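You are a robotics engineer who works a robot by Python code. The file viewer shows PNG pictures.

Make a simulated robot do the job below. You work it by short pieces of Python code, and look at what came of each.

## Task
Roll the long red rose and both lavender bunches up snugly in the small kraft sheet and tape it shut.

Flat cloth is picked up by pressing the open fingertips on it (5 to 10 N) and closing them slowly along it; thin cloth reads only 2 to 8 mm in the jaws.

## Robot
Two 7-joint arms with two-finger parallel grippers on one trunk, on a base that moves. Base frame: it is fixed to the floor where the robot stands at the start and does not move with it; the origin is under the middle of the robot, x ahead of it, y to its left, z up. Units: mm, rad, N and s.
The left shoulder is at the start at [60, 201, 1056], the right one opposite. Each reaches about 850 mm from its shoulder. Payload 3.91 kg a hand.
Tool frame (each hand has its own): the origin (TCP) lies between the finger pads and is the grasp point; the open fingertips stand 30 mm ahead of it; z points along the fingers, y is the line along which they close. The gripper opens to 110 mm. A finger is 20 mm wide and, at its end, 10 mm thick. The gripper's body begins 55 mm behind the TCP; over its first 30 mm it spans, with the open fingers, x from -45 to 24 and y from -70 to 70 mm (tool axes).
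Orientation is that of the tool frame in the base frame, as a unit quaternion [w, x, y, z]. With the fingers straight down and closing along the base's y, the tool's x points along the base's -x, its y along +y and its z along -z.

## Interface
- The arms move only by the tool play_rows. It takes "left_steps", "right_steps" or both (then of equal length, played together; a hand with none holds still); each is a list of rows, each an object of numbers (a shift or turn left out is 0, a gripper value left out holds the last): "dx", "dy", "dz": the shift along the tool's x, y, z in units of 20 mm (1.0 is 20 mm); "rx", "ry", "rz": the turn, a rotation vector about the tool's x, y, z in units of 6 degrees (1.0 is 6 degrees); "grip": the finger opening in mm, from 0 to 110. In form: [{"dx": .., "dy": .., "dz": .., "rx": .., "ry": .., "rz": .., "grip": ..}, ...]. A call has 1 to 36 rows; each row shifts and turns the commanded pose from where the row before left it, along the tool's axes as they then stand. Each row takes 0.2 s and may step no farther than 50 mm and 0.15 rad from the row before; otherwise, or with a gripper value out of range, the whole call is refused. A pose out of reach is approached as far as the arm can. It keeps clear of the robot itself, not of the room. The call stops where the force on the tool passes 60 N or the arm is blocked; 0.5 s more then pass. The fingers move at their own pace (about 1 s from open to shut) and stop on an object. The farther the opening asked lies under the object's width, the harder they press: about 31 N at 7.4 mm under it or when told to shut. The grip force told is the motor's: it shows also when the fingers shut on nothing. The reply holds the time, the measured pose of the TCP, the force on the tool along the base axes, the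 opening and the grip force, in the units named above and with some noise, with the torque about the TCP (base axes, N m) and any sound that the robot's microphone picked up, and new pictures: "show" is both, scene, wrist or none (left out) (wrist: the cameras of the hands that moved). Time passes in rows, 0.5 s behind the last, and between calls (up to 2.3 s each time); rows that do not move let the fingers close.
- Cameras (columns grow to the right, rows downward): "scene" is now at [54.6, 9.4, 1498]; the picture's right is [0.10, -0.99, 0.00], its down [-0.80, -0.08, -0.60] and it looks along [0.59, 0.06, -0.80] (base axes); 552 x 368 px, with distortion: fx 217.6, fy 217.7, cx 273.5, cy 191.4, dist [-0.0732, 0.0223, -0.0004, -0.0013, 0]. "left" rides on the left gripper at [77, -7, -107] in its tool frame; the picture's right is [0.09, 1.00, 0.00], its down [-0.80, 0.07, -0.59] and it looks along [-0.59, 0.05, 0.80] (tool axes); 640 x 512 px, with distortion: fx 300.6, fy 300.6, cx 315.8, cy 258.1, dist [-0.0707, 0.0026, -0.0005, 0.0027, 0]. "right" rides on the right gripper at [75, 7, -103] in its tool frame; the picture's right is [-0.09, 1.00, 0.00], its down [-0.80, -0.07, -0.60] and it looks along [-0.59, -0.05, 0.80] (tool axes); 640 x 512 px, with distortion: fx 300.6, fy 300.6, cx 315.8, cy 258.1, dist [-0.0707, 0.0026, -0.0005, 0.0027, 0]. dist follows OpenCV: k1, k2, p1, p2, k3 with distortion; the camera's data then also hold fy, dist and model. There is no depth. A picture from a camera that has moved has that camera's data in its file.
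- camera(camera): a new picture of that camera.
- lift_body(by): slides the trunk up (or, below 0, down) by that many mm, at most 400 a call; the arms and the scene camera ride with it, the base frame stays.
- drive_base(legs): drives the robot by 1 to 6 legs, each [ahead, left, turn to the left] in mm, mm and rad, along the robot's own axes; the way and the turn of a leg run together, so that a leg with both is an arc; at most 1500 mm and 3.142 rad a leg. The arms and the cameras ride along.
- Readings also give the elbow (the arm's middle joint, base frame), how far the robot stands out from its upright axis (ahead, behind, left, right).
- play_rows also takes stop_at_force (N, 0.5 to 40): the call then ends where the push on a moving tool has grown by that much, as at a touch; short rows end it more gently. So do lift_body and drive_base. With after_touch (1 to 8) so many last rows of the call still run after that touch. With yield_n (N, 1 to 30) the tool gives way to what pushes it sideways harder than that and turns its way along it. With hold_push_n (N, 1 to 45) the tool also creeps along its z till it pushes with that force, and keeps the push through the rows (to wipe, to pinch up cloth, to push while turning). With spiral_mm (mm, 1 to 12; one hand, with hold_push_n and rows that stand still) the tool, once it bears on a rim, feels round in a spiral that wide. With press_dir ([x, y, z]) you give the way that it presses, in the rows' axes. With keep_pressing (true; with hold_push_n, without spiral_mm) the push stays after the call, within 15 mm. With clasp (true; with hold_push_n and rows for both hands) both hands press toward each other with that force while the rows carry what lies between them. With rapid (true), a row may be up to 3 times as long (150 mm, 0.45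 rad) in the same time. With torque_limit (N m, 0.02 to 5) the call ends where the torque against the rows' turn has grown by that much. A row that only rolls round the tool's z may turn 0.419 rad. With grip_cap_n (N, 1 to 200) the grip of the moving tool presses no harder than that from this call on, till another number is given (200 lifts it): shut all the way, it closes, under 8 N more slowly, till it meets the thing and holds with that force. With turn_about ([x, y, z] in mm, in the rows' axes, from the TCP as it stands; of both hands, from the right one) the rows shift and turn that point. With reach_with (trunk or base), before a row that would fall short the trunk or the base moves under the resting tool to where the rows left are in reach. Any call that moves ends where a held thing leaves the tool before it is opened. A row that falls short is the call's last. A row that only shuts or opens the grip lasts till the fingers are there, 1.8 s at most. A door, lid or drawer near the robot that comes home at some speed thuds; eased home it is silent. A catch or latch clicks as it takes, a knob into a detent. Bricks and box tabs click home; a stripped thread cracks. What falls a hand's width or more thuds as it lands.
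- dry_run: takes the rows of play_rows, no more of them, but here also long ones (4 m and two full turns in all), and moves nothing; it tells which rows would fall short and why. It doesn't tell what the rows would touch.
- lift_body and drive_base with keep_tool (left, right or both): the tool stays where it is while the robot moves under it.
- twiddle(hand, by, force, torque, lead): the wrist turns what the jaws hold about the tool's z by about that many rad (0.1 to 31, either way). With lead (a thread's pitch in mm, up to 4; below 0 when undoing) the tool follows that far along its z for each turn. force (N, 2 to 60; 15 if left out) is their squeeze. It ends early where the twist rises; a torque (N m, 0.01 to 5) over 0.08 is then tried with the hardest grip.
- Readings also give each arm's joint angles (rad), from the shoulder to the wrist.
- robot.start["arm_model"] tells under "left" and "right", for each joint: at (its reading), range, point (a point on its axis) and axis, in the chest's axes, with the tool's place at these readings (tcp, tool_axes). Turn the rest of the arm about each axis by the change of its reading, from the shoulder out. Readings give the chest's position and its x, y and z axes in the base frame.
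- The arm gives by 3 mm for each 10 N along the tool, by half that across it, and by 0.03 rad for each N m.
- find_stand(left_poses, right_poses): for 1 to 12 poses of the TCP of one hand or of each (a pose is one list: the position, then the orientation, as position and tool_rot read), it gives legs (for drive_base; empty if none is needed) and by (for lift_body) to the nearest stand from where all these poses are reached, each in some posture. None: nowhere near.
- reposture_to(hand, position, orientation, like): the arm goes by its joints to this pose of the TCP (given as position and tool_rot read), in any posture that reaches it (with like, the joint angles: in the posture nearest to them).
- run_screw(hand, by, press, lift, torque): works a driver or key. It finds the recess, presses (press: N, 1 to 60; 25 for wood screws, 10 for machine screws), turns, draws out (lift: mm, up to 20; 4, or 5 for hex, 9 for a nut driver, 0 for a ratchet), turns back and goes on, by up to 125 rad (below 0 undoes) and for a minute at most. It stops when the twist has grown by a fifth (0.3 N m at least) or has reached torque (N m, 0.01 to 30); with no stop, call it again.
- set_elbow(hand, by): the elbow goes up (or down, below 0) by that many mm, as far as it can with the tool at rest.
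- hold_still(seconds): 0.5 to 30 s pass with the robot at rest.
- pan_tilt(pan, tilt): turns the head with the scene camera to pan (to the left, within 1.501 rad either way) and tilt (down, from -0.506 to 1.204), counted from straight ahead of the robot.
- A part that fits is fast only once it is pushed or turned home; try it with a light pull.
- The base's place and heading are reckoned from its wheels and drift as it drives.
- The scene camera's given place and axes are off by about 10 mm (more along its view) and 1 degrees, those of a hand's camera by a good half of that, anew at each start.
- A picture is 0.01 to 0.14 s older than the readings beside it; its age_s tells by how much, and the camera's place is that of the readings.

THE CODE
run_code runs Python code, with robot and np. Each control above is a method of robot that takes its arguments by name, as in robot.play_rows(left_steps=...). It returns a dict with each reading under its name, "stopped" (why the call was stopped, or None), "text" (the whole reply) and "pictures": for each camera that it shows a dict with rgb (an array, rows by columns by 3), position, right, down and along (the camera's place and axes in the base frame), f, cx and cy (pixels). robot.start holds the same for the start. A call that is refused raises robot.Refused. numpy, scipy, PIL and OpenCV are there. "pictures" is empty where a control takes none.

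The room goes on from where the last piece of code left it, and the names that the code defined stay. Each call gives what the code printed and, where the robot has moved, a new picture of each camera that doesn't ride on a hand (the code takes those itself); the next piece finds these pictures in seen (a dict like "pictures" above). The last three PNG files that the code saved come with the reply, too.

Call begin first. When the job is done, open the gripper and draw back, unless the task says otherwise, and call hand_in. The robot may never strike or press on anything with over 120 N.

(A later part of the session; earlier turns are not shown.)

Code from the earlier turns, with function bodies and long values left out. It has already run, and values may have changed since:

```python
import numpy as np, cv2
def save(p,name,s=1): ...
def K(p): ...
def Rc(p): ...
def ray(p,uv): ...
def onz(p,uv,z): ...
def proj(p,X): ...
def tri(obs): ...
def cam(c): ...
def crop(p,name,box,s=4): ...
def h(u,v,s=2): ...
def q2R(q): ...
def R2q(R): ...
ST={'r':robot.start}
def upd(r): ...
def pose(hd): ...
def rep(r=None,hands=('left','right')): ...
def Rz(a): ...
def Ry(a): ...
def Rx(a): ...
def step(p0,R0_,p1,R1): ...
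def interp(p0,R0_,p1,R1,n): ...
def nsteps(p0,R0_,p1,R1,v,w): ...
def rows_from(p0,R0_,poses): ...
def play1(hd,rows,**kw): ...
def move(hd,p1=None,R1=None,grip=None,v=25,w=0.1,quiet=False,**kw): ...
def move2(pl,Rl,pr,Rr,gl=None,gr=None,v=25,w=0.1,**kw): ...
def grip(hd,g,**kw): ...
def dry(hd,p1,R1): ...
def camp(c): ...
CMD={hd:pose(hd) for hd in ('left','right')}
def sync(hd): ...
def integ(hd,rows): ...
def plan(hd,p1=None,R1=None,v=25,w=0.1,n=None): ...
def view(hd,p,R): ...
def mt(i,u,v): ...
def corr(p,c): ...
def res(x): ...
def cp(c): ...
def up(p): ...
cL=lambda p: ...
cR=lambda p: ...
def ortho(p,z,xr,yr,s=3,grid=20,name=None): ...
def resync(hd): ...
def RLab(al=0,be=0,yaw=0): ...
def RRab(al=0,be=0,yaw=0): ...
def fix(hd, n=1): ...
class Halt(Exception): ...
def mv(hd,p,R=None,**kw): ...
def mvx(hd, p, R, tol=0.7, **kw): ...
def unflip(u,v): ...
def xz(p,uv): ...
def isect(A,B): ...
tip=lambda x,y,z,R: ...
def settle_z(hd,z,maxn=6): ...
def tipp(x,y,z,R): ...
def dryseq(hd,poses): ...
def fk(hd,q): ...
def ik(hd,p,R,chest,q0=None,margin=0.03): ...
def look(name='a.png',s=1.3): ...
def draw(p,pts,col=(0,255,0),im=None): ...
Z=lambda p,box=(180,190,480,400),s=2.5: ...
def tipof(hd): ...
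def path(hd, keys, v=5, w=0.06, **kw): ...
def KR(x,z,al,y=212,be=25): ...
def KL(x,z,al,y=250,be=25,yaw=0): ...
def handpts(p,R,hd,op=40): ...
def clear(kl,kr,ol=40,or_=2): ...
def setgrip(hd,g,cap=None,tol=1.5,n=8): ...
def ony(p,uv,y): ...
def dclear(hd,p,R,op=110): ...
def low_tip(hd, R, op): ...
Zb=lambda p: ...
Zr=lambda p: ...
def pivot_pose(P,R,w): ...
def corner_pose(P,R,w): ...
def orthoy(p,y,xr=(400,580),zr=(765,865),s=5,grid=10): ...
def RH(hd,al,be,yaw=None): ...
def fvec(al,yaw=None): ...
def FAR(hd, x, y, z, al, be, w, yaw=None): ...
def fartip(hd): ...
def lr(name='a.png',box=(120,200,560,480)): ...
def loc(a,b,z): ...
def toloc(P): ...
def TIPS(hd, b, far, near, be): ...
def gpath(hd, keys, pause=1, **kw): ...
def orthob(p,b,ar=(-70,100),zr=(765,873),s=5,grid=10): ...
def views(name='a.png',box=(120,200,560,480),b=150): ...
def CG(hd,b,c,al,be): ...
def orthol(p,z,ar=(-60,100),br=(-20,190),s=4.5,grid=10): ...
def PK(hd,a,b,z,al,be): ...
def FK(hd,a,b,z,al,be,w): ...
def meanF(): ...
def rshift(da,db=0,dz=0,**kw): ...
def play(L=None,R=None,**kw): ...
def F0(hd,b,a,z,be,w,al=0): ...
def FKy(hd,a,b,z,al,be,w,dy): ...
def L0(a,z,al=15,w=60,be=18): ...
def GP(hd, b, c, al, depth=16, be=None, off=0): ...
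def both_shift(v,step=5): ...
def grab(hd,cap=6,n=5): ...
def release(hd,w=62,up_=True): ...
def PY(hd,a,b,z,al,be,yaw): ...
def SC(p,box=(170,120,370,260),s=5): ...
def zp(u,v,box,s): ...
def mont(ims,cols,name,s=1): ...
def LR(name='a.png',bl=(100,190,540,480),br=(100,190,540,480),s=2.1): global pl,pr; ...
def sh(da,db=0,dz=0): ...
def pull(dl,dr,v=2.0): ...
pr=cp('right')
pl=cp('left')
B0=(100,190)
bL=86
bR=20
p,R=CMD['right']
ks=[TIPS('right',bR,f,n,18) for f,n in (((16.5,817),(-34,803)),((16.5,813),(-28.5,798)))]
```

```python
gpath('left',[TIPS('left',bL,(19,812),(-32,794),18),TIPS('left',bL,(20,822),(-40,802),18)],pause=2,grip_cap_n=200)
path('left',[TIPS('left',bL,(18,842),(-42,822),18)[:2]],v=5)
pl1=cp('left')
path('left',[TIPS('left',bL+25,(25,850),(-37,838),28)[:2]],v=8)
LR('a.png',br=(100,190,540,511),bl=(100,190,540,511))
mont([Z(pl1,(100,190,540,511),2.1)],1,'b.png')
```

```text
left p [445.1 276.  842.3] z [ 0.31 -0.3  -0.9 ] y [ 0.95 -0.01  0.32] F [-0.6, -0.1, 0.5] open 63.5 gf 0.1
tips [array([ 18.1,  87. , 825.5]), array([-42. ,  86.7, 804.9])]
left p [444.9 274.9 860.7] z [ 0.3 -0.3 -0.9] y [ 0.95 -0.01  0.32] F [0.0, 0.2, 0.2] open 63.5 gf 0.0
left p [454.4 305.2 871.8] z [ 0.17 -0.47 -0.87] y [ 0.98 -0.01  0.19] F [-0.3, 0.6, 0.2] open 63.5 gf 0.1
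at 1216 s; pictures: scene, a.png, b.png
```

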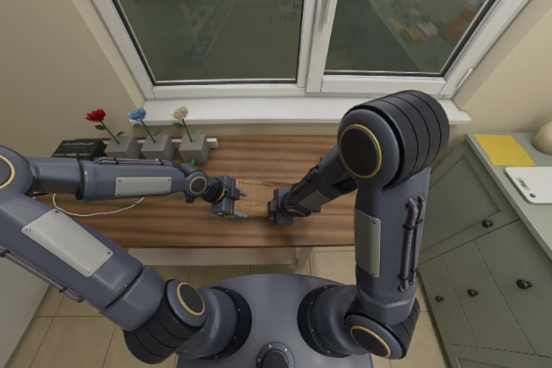

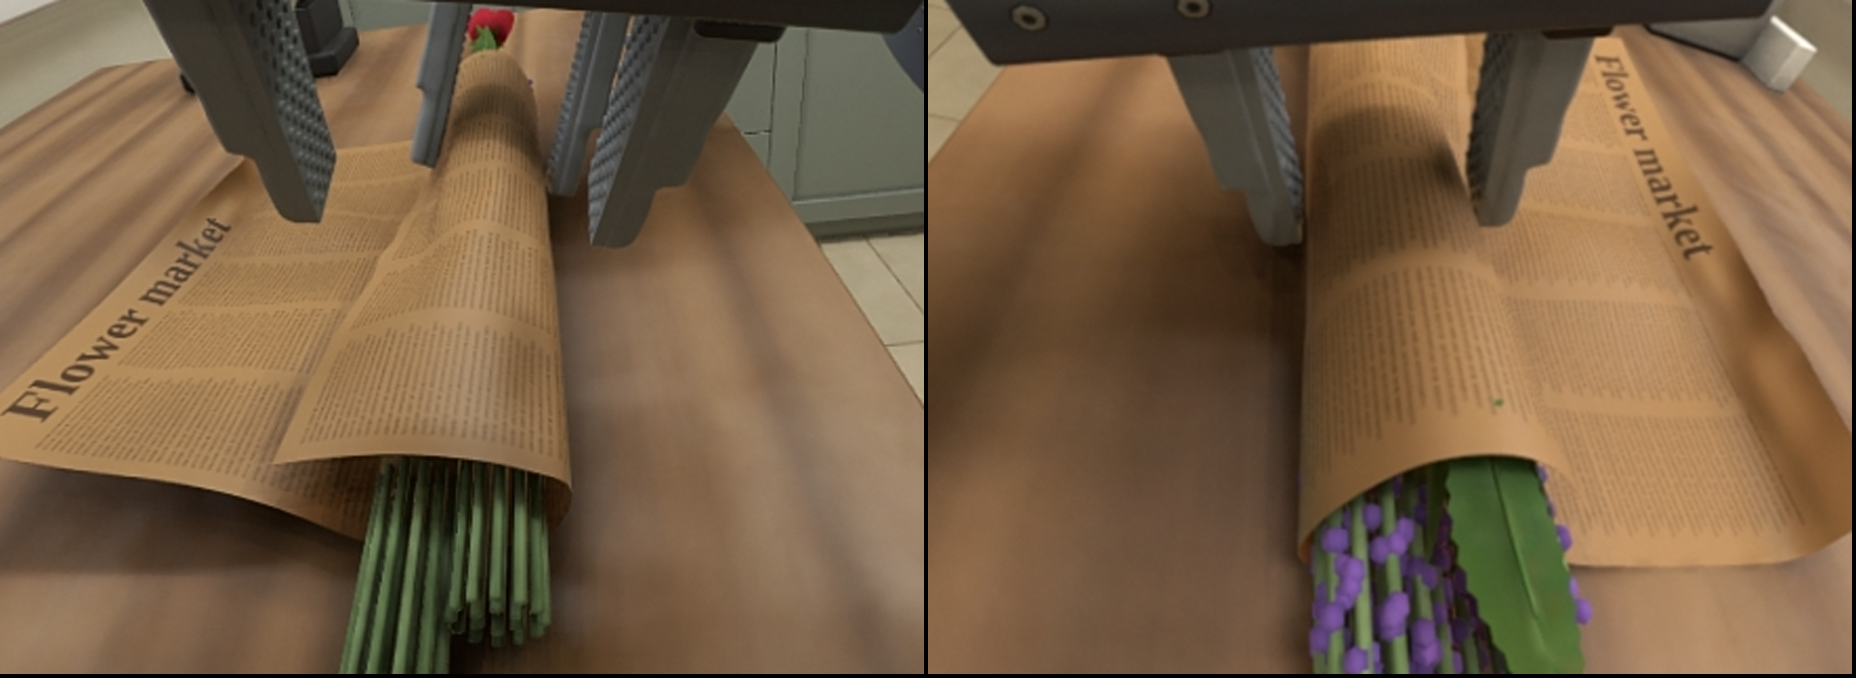

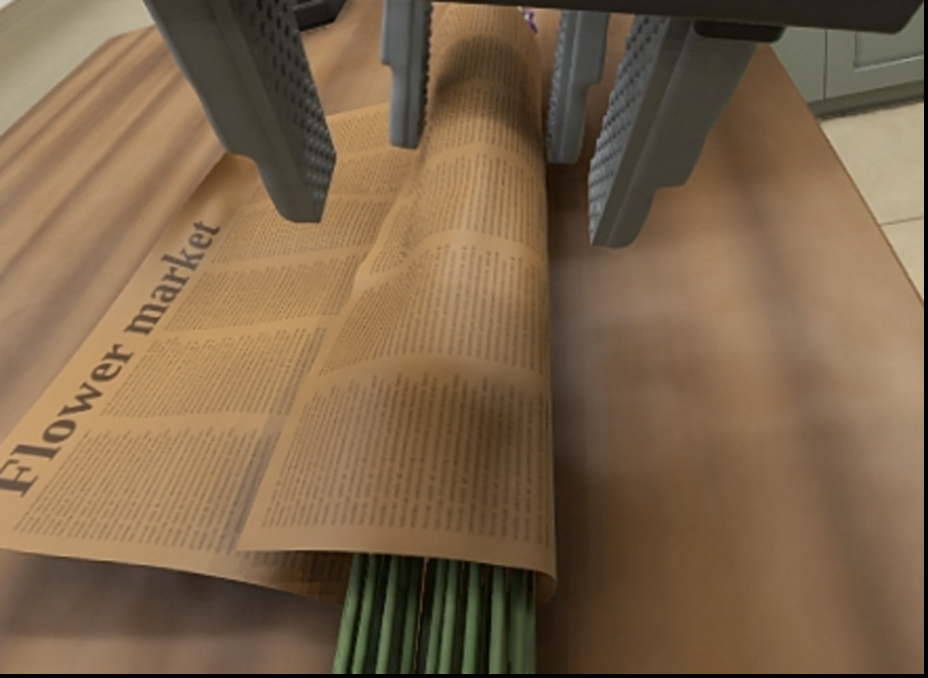

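```python
X,e=tri([(pl1,zp(238,549,B0,2.1)),(pl,zp(274,462,B0,2.1))]); print('left corner',toloc(X),e)
X,e=tri([(pl1,zp(360,270,B0,2.1)),(pl,zp(377,262,B0,2.1))]); print('kink',toloc(X),e)
X,e=tri([(pl1,zp(210,225,B0,2.1)),(pl,zp(222,221,B0,2.1))]); print('t',toloc(X),e)
X,e=tri([(pl1,zp(28,492,B0,2.1)),(pl,zp(45,420,B0,2.1))]); print('F',toloc(X),e)
mont([orthob(pl,166,ar=(-60,130),zr=(770,860),s=6)],1,'b.png')
r=ST['r']; print([k for k in r.keys()]); print(r['left_elbow'] if 'left_elbow' in r else None)
print([l for l in r['text'].split('\n') if 'elbow' in l.lower() or 'joint' in l.lower()])
```

```text
left corner [ 34.7 157.7 809.5] [0.4, 0.4]
kink [ 31.2  73.9 800.1] [0.3, 0.3]
t [106.4  37.  799. ] [0.3, 0.3]
F [104.  145.6 809.7] [0.2, 0.2]
['stopped', 'text', 'time_s', 'left_position', 'left_tool_rot', 'left_contact_force', 'left_wrist_torque', 'left_opening', 'left_gripper_force', 'left_joint angles', 'left_elbow', 'right_position', 'right_tool_rot', 'right_contact_force', 'right_wrist_torque', 'right_opening', 'right_gripper_force', 'right_joint angles', 'right_elbow', "left joints allow a turn about the tool's z of", 'trunk travel left (down, up)', 'robot x, y, heading', 'stands out', 'chest position', 'chest axes', 'head pan, tilt', 'stops so far', 'pictures']
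[274.9, 594.2, 1246.2]
['left_joint angles: [0.613, 0.574, 0.787, 2.197, -0.703, 0.417, -0.967]', 'left_elbow: [274.9, 594.2, 1246.2]', 'right_joint angles: [-0.789, 0.759, -0.398, 2.222, -0.752, -0.126, -0.394]', 'right_elbow: [289.8, 65.8, 1302.7]', "left joints allow a turn about the tool's z of: [2.443, -5.585]"]
at 1216 s; pictures: b.png
```

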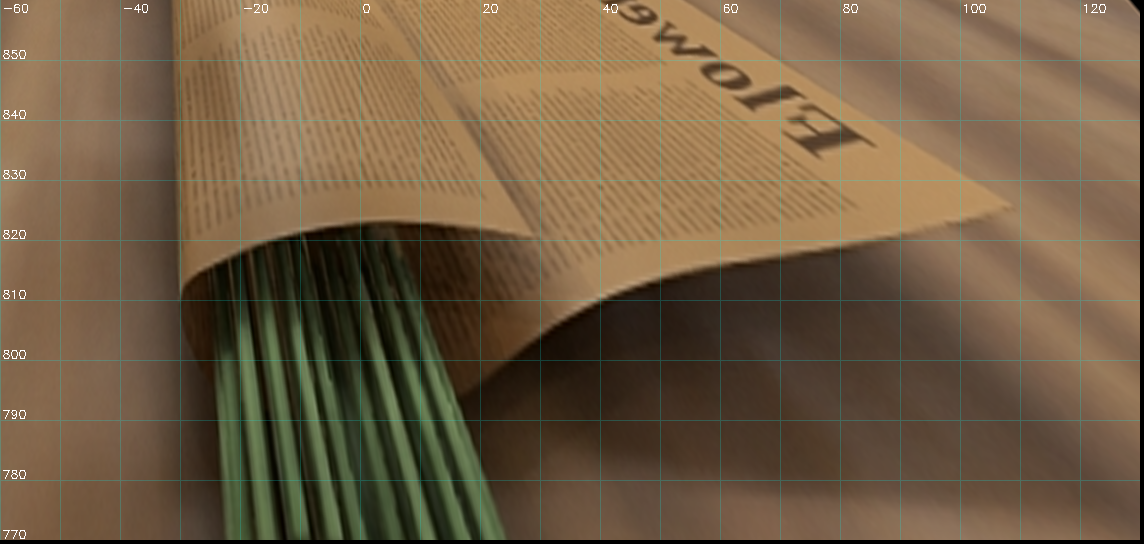

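```python
bL=79
play1('left',[{'grip':60.0},{}],grip_cap_n=8)
ks=[FK('left',12,bL+8,840,15,19,60),FK('left',12.5,bL,828,15,19,60)]
print([clear(q,CMD['right'],60,44) for q in ks])
path('left',ks,v=8,w=0.06)
path('left',[FK('left',13.5,bL,819,15,19,60)],v=3,stop_at_force=5)
gpath('left',[TIPS('left',bL,f,n,19) for f,n in (((14,814.5),(-37.5,800.5)),((14.5,810.5),(-31.5,795.5)),((15,806.5),(-27,791)))],pause=2)
play1('left',[{}]*4)
LR('a.png',br=(100,190,540,511),bl=(100,190,540,511)); print(meanF()); print([toloc(t) for t in fartip('left')])
```

```text
[(42.6, 38.7, 6.7), (31.5, 26.7, 6.7)]
left p [442.2 266.7 847.7] z [ 0.24 -0.32 -0.91] y [ 0.97 -0.    0.26] F [-0.1, -0.3, -0.4] open 60.3 gf 0.1
left p [442.  270.  838.9] z [ 0.24 -0.32 -0.91] y [ 0.97 -0.    0.26] F [-0.1, 0.2, 0.8] open 60.3 gf 0.2
left p [451.6 269.  825.5] z [ 0.33 -0.32 -0.89] y [ 0.94 -0.    0.35] F [0.9, 0.4, 1.0] open 45.4 gf 0.1
tips [array([ 16.5,  79.3, 806.7]), array([-26.1,  79.2, 791. ])]
([array([-0.3,  0.1, -0.8]), array([ 0.8 , -0.39, -0.4 ])], 0.0, 44.1)
[array([ 16.3,  79.1, 806.8]), array([-26.3,  79.1, 791.1])]
at 1224 s; pictures: scene, a.png
```

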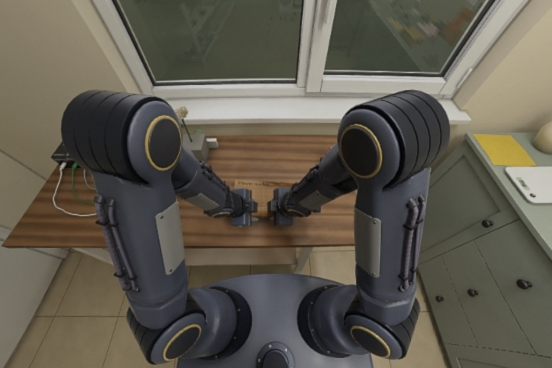

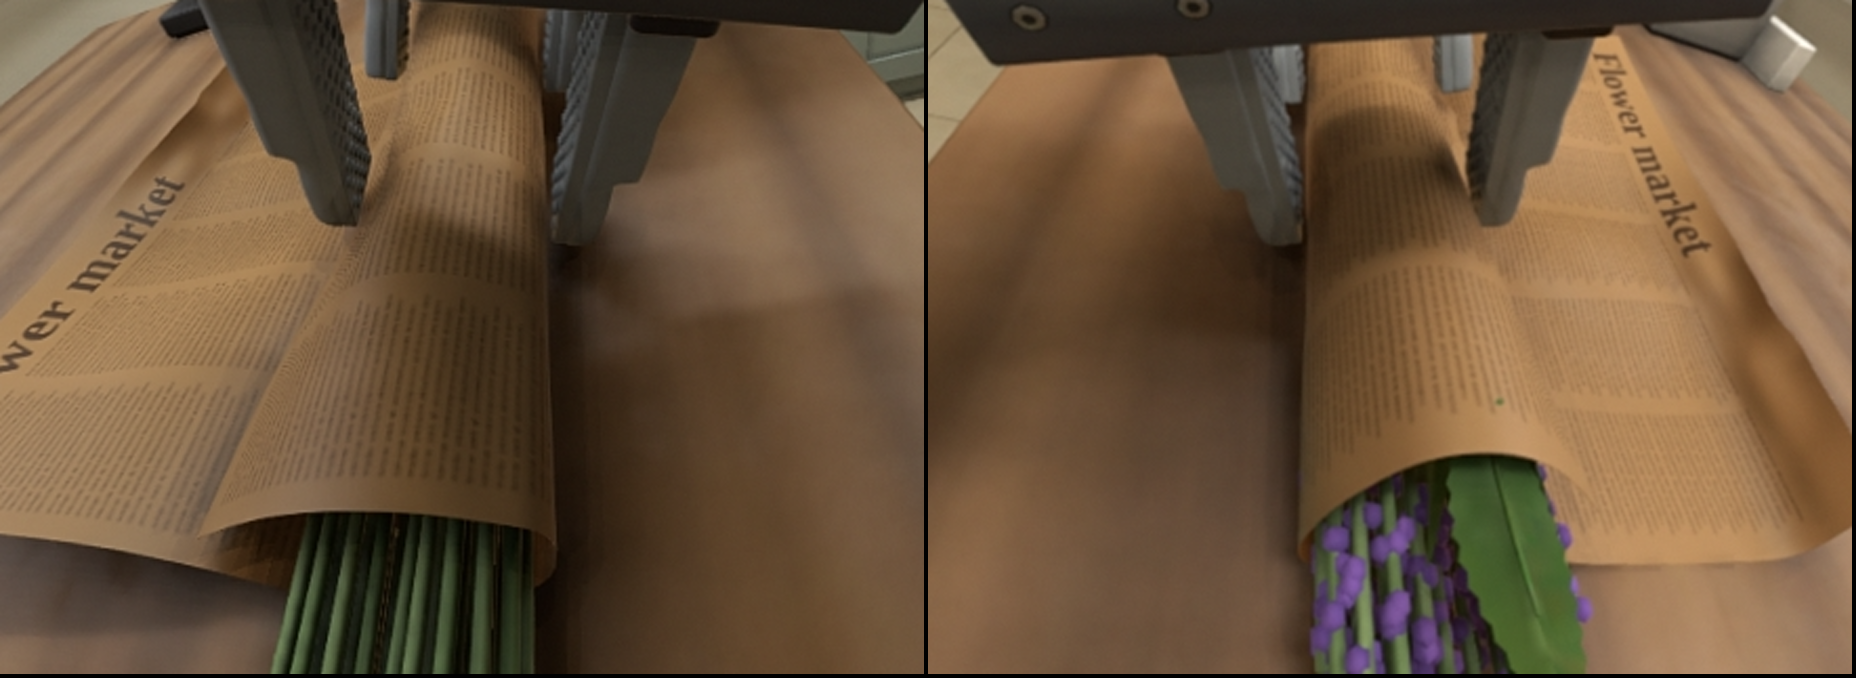

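```python
gpath('right',[TIPS('right',bR,(19,812),(-32,794),18),TIPS('right',bR,(20,824),(-40,804),18)],pause=2,grip_cap_n=200)
ks=[TIPS('right',bR-5,(15,860),(-45,842),18)[:2],(np.array([455,100,915.]),RRab(0,28,0)),(np.array([462,10,900.]),RRab(0,42,0)),(np.array([464,-10,856.]),RRab(0,52,0))]
print([dclear('right',*q,80) for q in ks],[clear(CMD['left'],q,45,80)[0] for q in ks])
path('right',ks[:1],v=8)
path('right',ks[1:],v=20,w=0.1)
play1('right',[{'grip':90.0},{},{}])
pr=cp('right'); pE=pr
mont([Z(pr,(200,200,460,380),5)],1,'a.png')
mont([orthob(pr,-56,ar=(-60,130),zr=(765,873),s=6)],1,'b.png')
```

```text
right p [447.  191.8 838.6] z [ 0.31  0.3  -0.9 ] y [-0.95  0.01 -0.32] F [0.2, 0.2, 0.4] open 62.9 gf 0.0
tips [array([ 20.3,  20.9, 821.7]), array([-39.2,  20.9, 801.5])]
[139.9, 80.7, 38.8, 31.4] [46.2, 122.0, 207.0, 227.7]
right p [443.9 185.4 876.4] z [ 0.28  0.3  -0.91] y [-0.96  0.01 -0.29] F [-1.2, -1.1, 0.0] open 62.9 gf 0.1
right p [463.6  -9.2 854.2] z [ 0.    0.79 -0.62] y [-1.    0.01 -0.  ] F [0.4, -1.0, 0.0] open 62.9 gf 0.1
at 1232 s; pictures: scene, a.png, b.png
```

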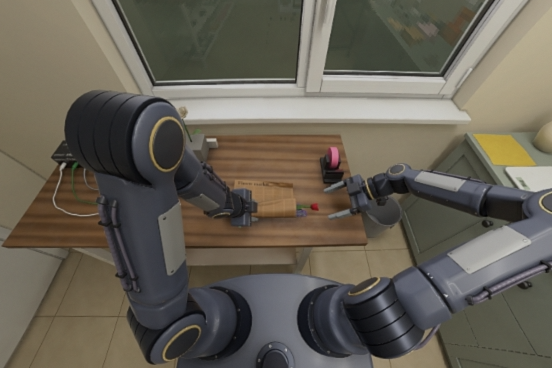

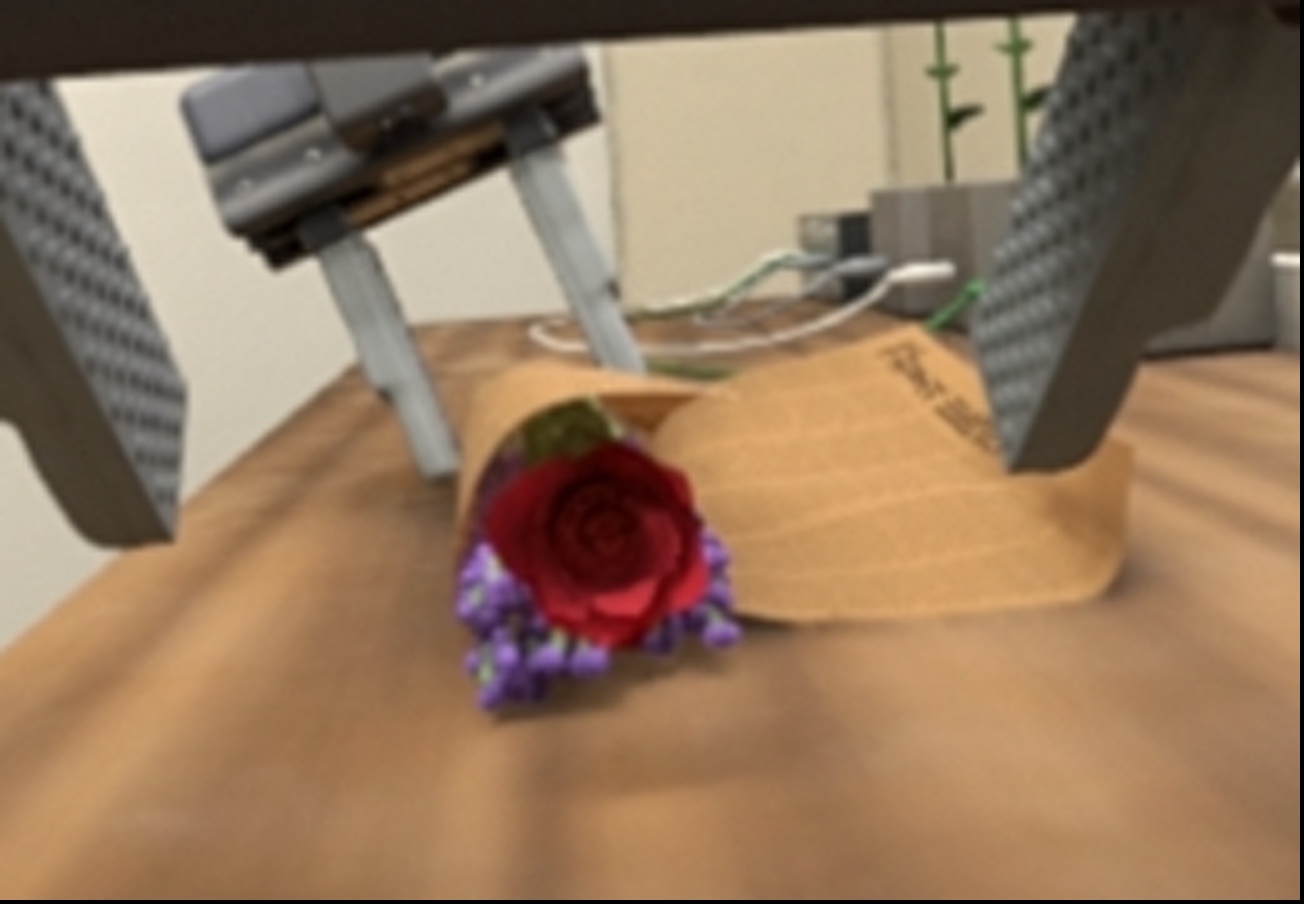

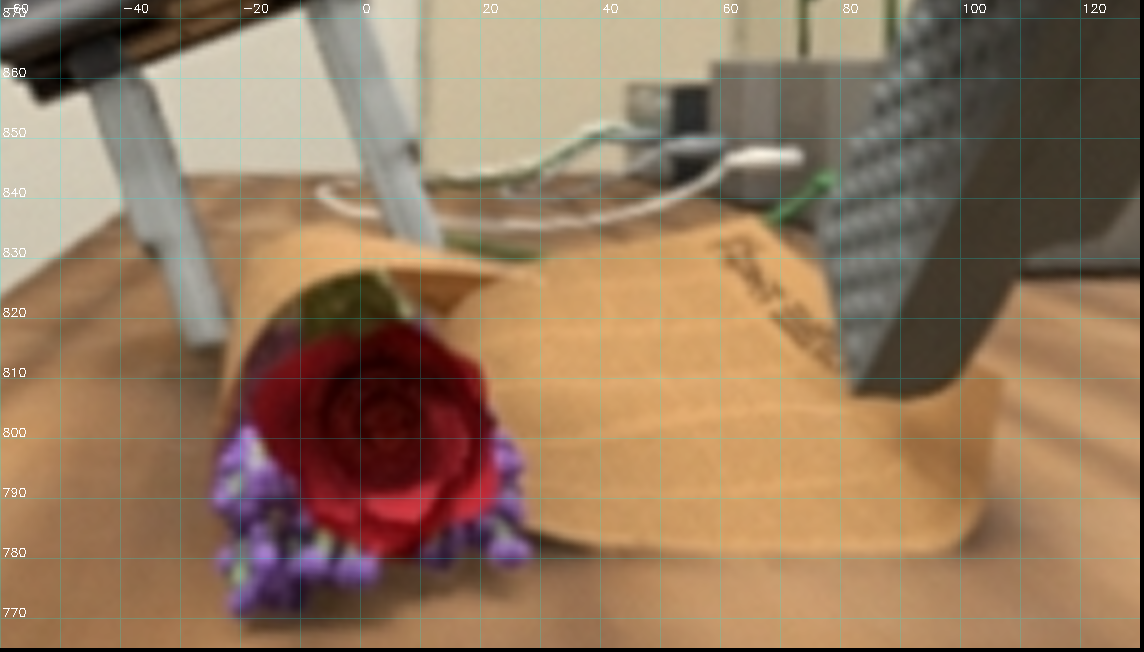

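```python
bR=17
sc=[(124,850,-35,85),(124,791,-40,85),(104,790.5,-42,85),(92,800,-42,85),(79,813,-40,85),(65,823,-20,90),(56,826,0,90),(50,826,15,85),(45,826,28,80),(30,817,28,63),(22,812,28,52)]
ks=[FK('right',a,bR,z,al,22 if a>70 else 20,w) for a,z,al,w in sc]
for s_,q in zip(sc,ks): print(s_,clear(CMD['left'],q,45,s_[3]),dclear('right',*q,s_[3]))
pre=[(np.array([462,10,900.]),RRab(0,42,0)),(np.array([475,110,915.]),RRab(0,28,0))]
p0,R0_=CMD['right']; ps_=[]
for q in pre+ks[:1]:
    ps_+=interp(p0,R0_,*q,3); p0,R0_=q
print([dclear('right',*q,90) for q in ps_],[clear(CMD['left'],q,45,90)[0] for q in ps_])
dryseq('right',ps_+ks[1:])
```

```text
(124, 850, -35, 85) (43.8, 4.4, 61.2) 69.8
(124, 791, -40, 85) (63.9, 4.4, 1.7) 37.9
(104, 790.5, -42, 85) (57.4, 4.4, 1.0) 36.7
(92, 800, -42, 85) (54.4, 4.4, 10.5) 41.4
(79, 813, -40, 85) (46.5, 4.4, 23.7) 48.9
(65, 823, -20, 90) (41.0, 4.4, 36.4) 69.7
(56, 826, 0, 90) (35.3, 4.4, 42.6) 93.3
(50, 826, 15, 85) (34.6, 4.4, 18.1) 113.5
(45, 826, 28, 80) (34.1, 4.4, 0.7) 129.2
(30, 817, 28, 63) (34.1, 4.4, -0.3) 136.1
(22, 812, 28, 52) (33.9, 4.4, -0.1) 139.1
[32.7, 35.0, 38.8, 39.5, 54.8, 73.9, 43.8, 53.2, 69.8] [219.9, 213.1, 207.1, 175.0, 143.3, 111.6, 87.3, 62.9, 42.7]
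every row is in reach
at 1232 s; pictures: scene
```

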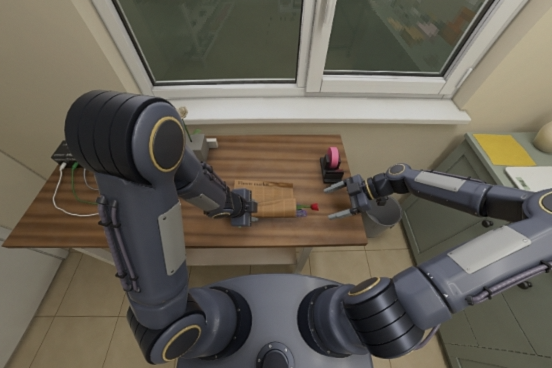

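```python
bR=24
play1('right',[{'grip':85.0},{}])
path('right',pre+[FK('right',128,bR,850,-35,22,85)],v=20,w=0.1)
pr0=cp('right')
path('right',[FK('right',128,bR,812,-40,22,85)],v=8)
pr=cp('right'); pl=cp('left')
print([toloc(t) for t in fartip('right')])
mont([Z(pr0,(100,190,540,511),2.1),Z(pr,(100,190,540,511),2.1)],2,'a.png')
mont([Z(pl,(0,170,440,491),2.1)],1,'b.png')
```

```text
right p [575.5 190.7 896.7] z [-0.52  0.38 -0.76] y [-0.82  0.01  0.57] F [0.8, -0.3, 0.0] open 85.2 gf 0.2
right p [582.  192.5 859.8] z [-0.59  0.38 -0.71] y [-0.77  0.01  0.64] F [0.0, -0.3, 0.2] open 85.2 gf 0.0
[array([131.4,  24.6, 811.2]), array([ 65.9,  25. , 865.6])]
at 1239 s; pictures: scene, a.png, b.png
```

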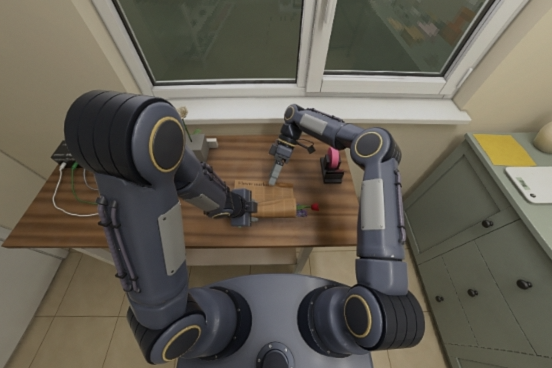

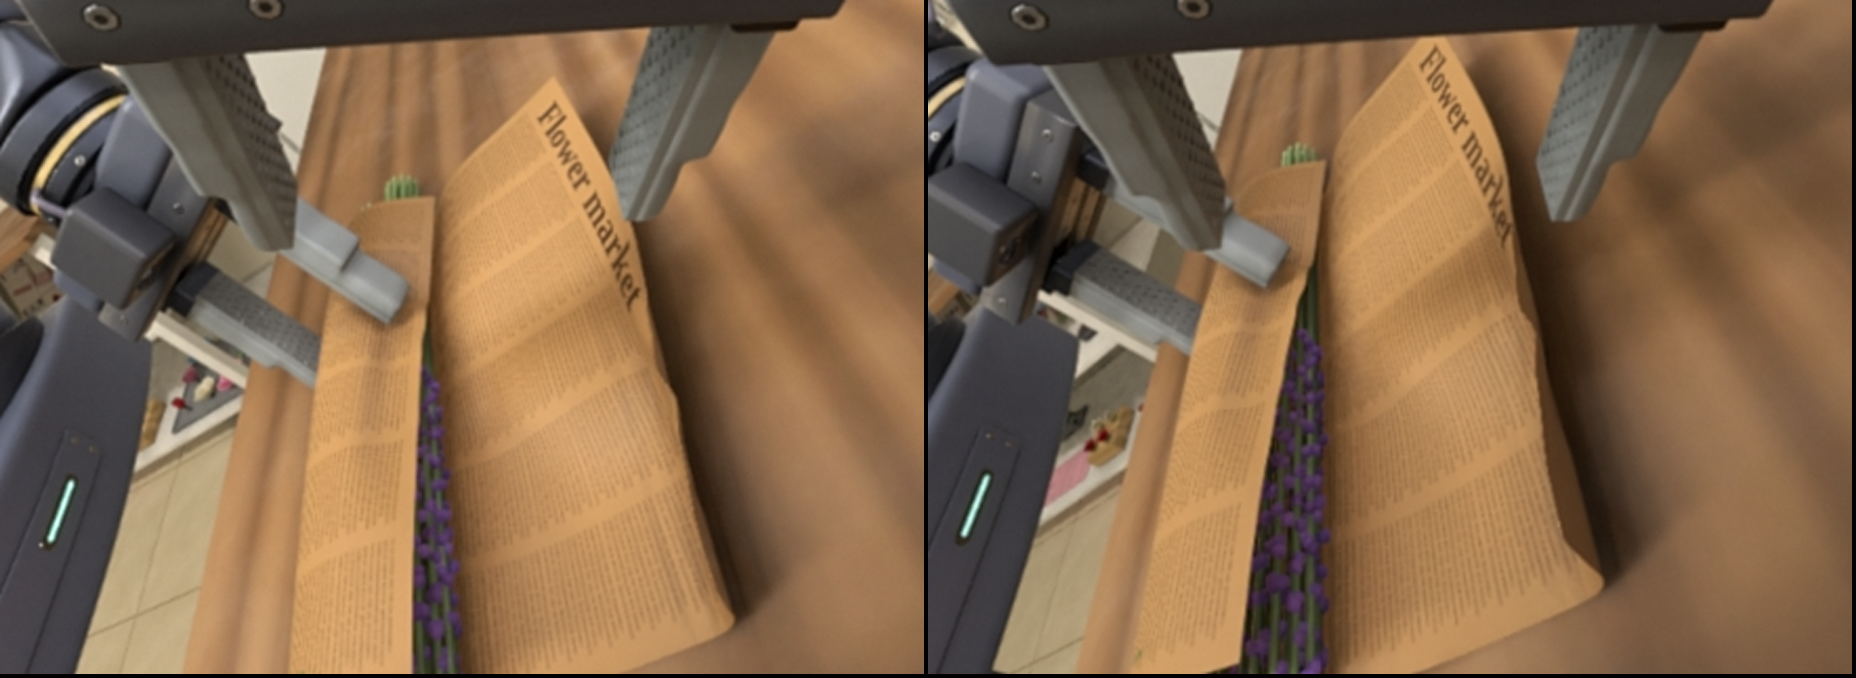

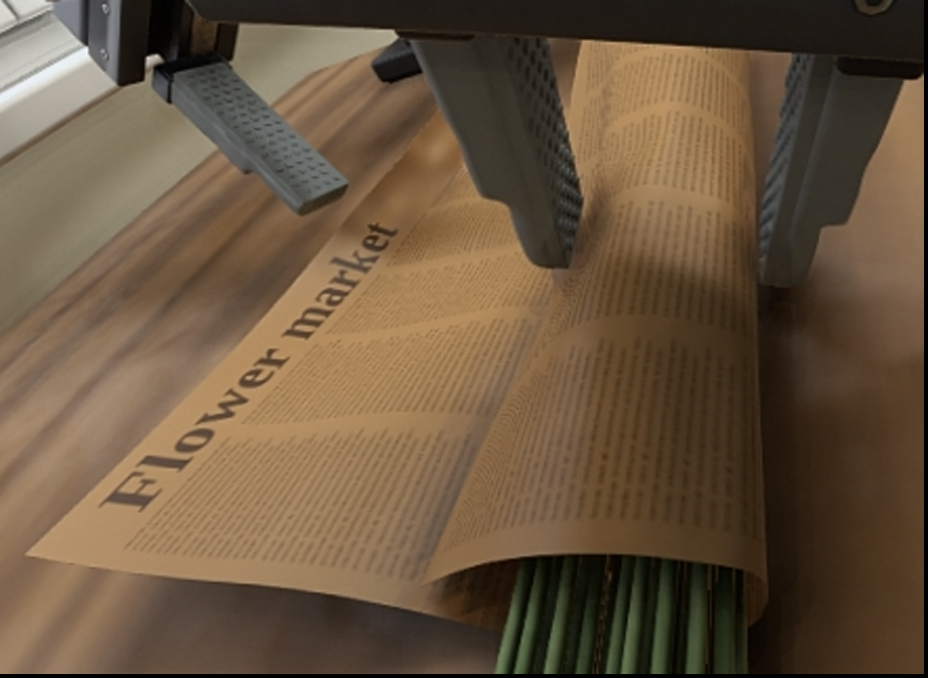

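```python
path('right',[FK('right',122,bR,792,-41,22,85)],v=5,stop_at_force=4)
print([toloc(t) for t in fartip('right')])
path('right',[FK('right',104,bR,792,-42,22,85)],v=4,stop_at_force=4)
print([toloc(t) for t in fartip('right')])
pl0=cp('left'); pr0=cp('right')
path('right',[FK('right',92,bR,803,-42,22,85)],v=4,stop_at_force=4)
print([toloc(t) for t in fartip('right')])
pr=cp('right'); pl=cp('left')
mont([Z(pl0,(0,170,440,491),2.1),Z(pr0,(100,190,540,511),2.1),Z(pl,(0,170,440,491),2.1),Z(pr,(100,190,540,511),2.1)],2,'a.png')
```

```text
right p [574.3 191.3 840. ] z [-0.6   0.38 -0.7 ] y [-0.76  0.01  0.65] F [0.3, 0.3, 0.0] open 85.2 gf 0.0
[array([122.8,  23.4, 791.1]), array([ 58.3,  23.6, 846.7])]
right p [558.3 192.2 840.2] z [-0.61  0.38 -0.69] y [-0.74  0.01  0.67] F [0.0, -0.8, 0.3] open 85.2 gf 0.0
[array([105.9,  24.2, 791. ]), array([ 42.5,  24.4, 848. ])]
right p [546.3 193.2 851.7] z [-0.61  0.38 -0.69] y [-0.74  0.01  0.67] F [-0.3, -0.4, 0.0] open 85.2 gf 0.2
[array([ 93.9,  25.1, 802.5]), array([ 30.5,  25.3, 859.5])]
at 1243 s; pictures: scene, a.png
```

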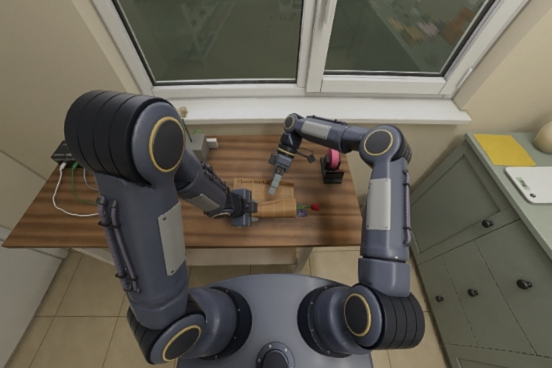

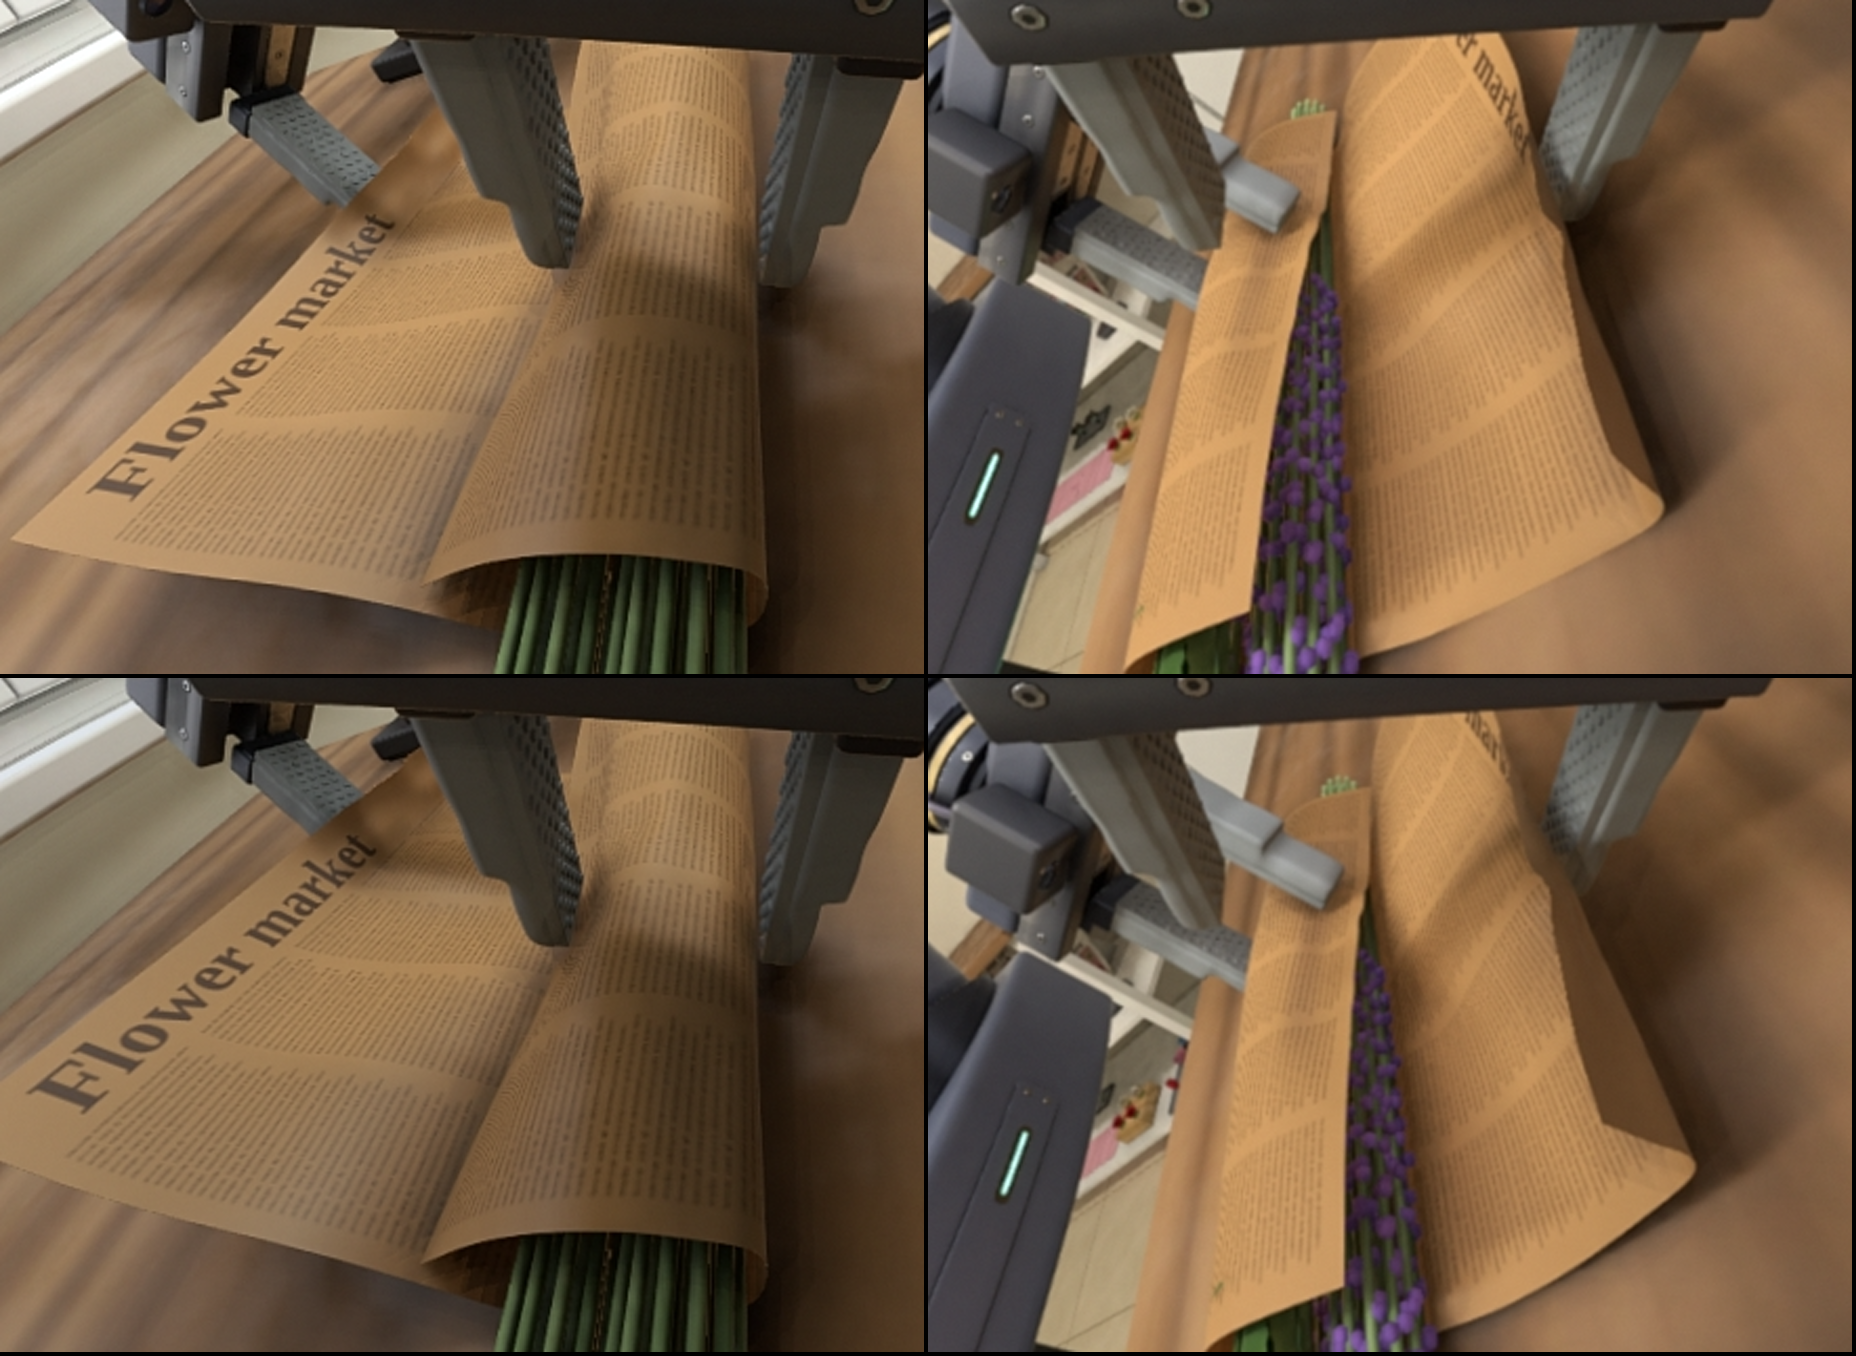

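```python
def Q4(name='a.png',first=None):
    global pl,pr
    pr=cp('right'); pl=cp('left')
    ims=[Z(pl,(0,170,440,491),2.1),Z(pr,(100,190,540,511),2.1)]
    if first: ims=first+ims
    mont(ims,2,name); return ims[-2:]
path('right',[FK('right',78,bR,814,-38,22,85)],v=4,stop_at_force=4)
f_=Q4()
path('right',[FK('right',64,bR,823,-20,21,85)],v=5,w=0.04,stop_at_force=4)
print([toloc(t) for t in fartip('right')])
_=Q4(first=f_)
```

```text
right p [526.8 191.3 861.3] z [-0.57  0.38 -0.73] y [-0.79  0.01  0.62] F [0.0, -0.1, -2.1] open 85.2 gf 0.0
right p [500.7 193.  861.2] z [-0.31  0.36 -0.88] y [-0.94  0.01  0.34] F [-0.3, 0.4, -0.1] open 85.2 gf 0.0
[array([ 65.6,  24.3, 820.4]), array([-14.5,  24. , 849.4])]
at 1247 s; pictures: scene, a.png
```

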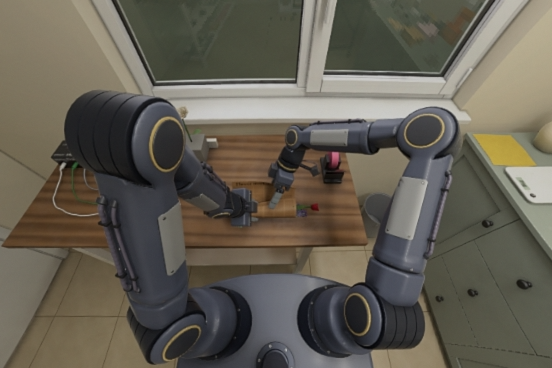

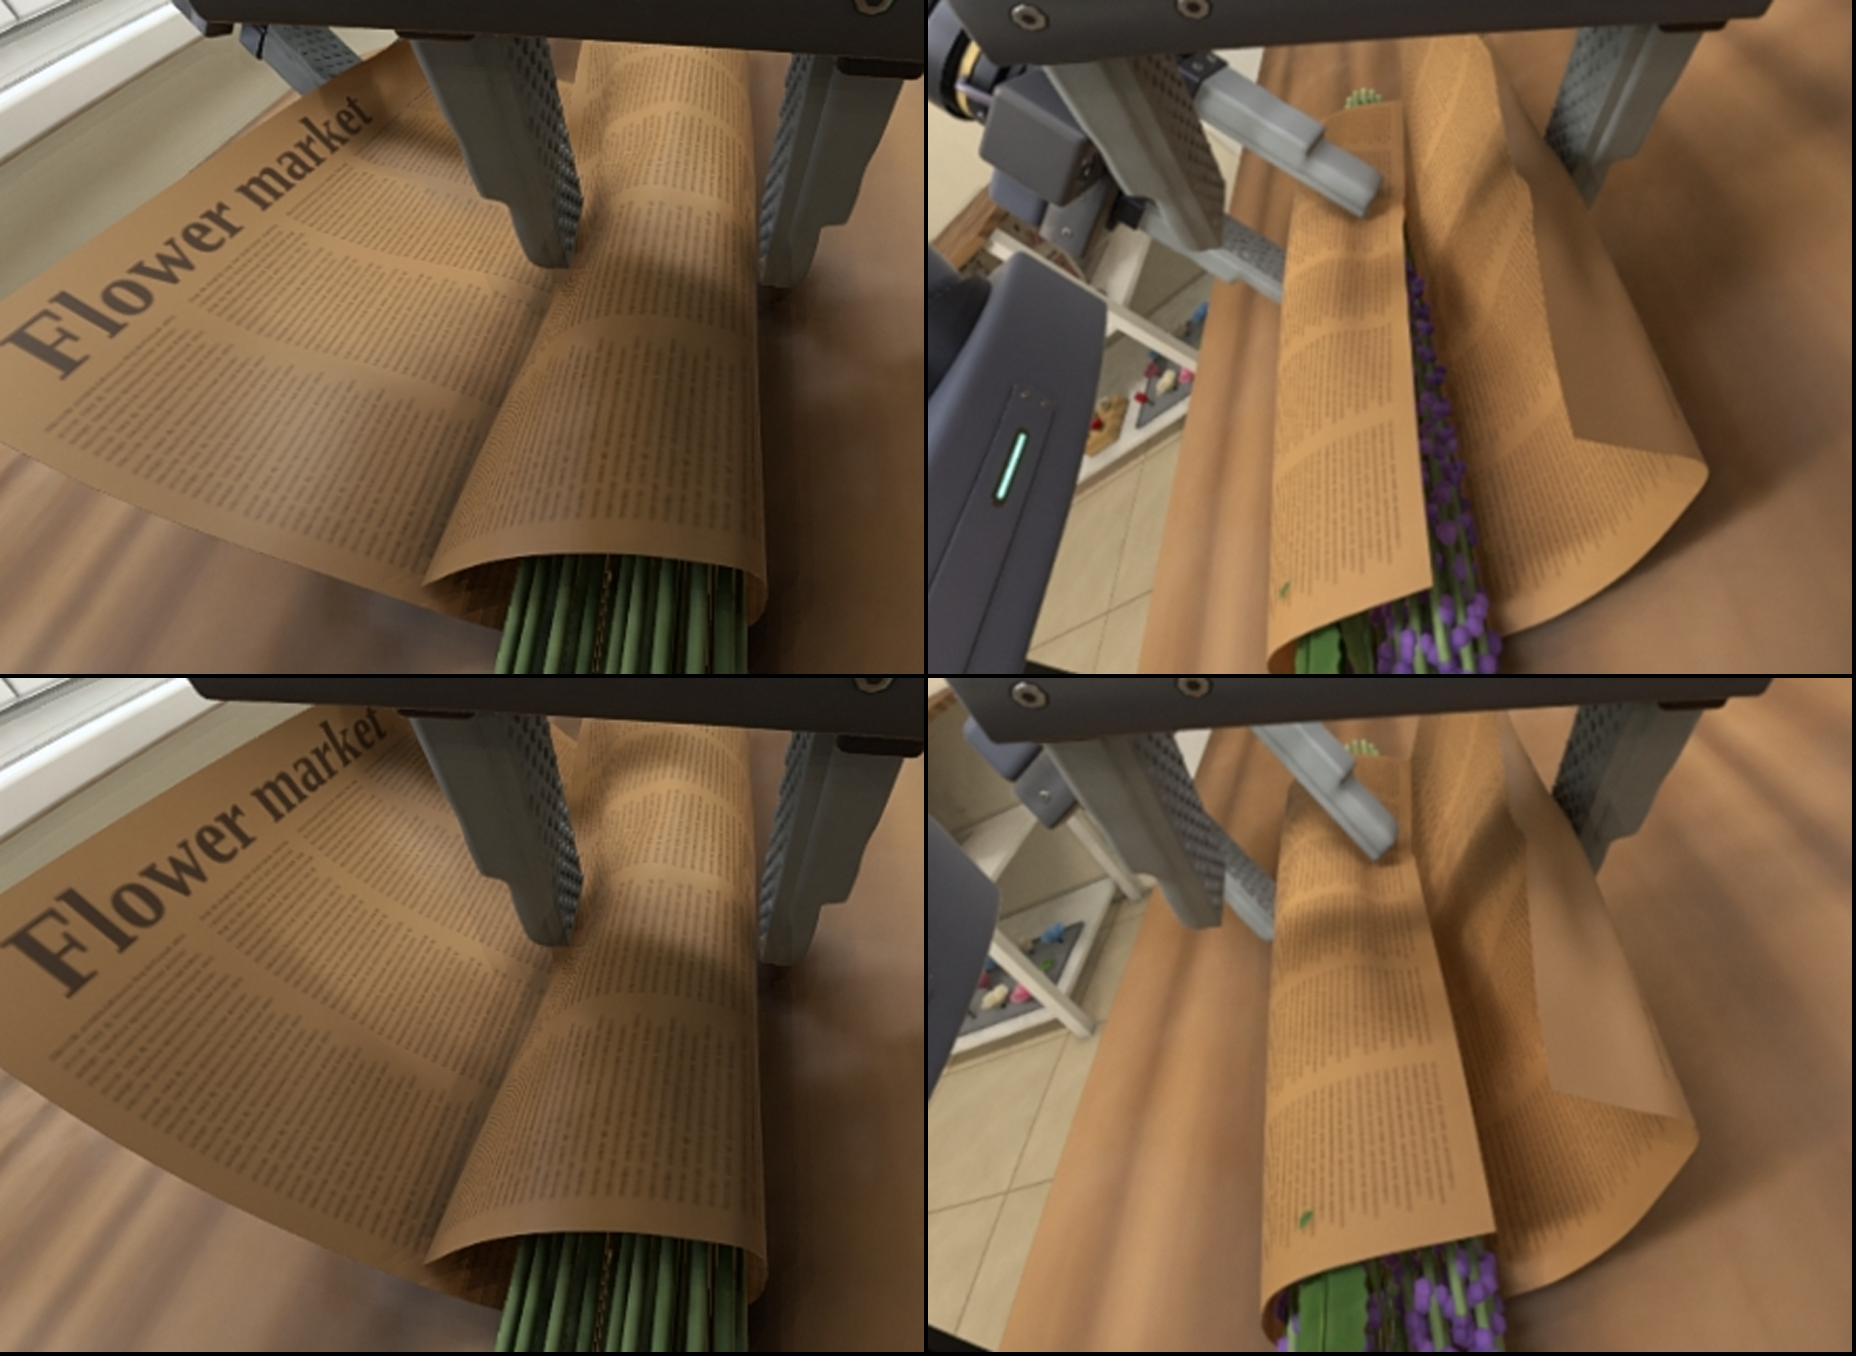

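```python
path('right',[FK('right',54,bR,827,0,20,85)],v=5,w=0.04,stop_at_force=4)
print([toloc(t) for t in fartip('right')])
f_=Q4()
path('right',[FK('right',48,bR,828,15,20,85)],v=5,w=0.04,stop_at_force=4)
print([toloc(t) for t in fartip('right')])
_=Q4(first=f_)
```

```text
right p [478.6 194.2 854. ] z [ 0.01  0.35 -0.94] y [-1.    0.01 -0.  ] F [-0.3, -0.1, 0.6] open 85.2 gf 0.0
[array([ 55.7,  24.6, 826. ]), array([-29.5,  24.7, 825.7])]
right p [466.  194.8 843.4] z [ 0.25  0.34 -0.91] y [-0.96  0.01 -0.26] F [-0.5, 0.2, 0.4] open 85.2 gf 0.0
[array([ 48.9,  25. , 827.4]), array([-33.3,  25.2, 805. ])]
at 1251 s; pictures: scene, a.png
```

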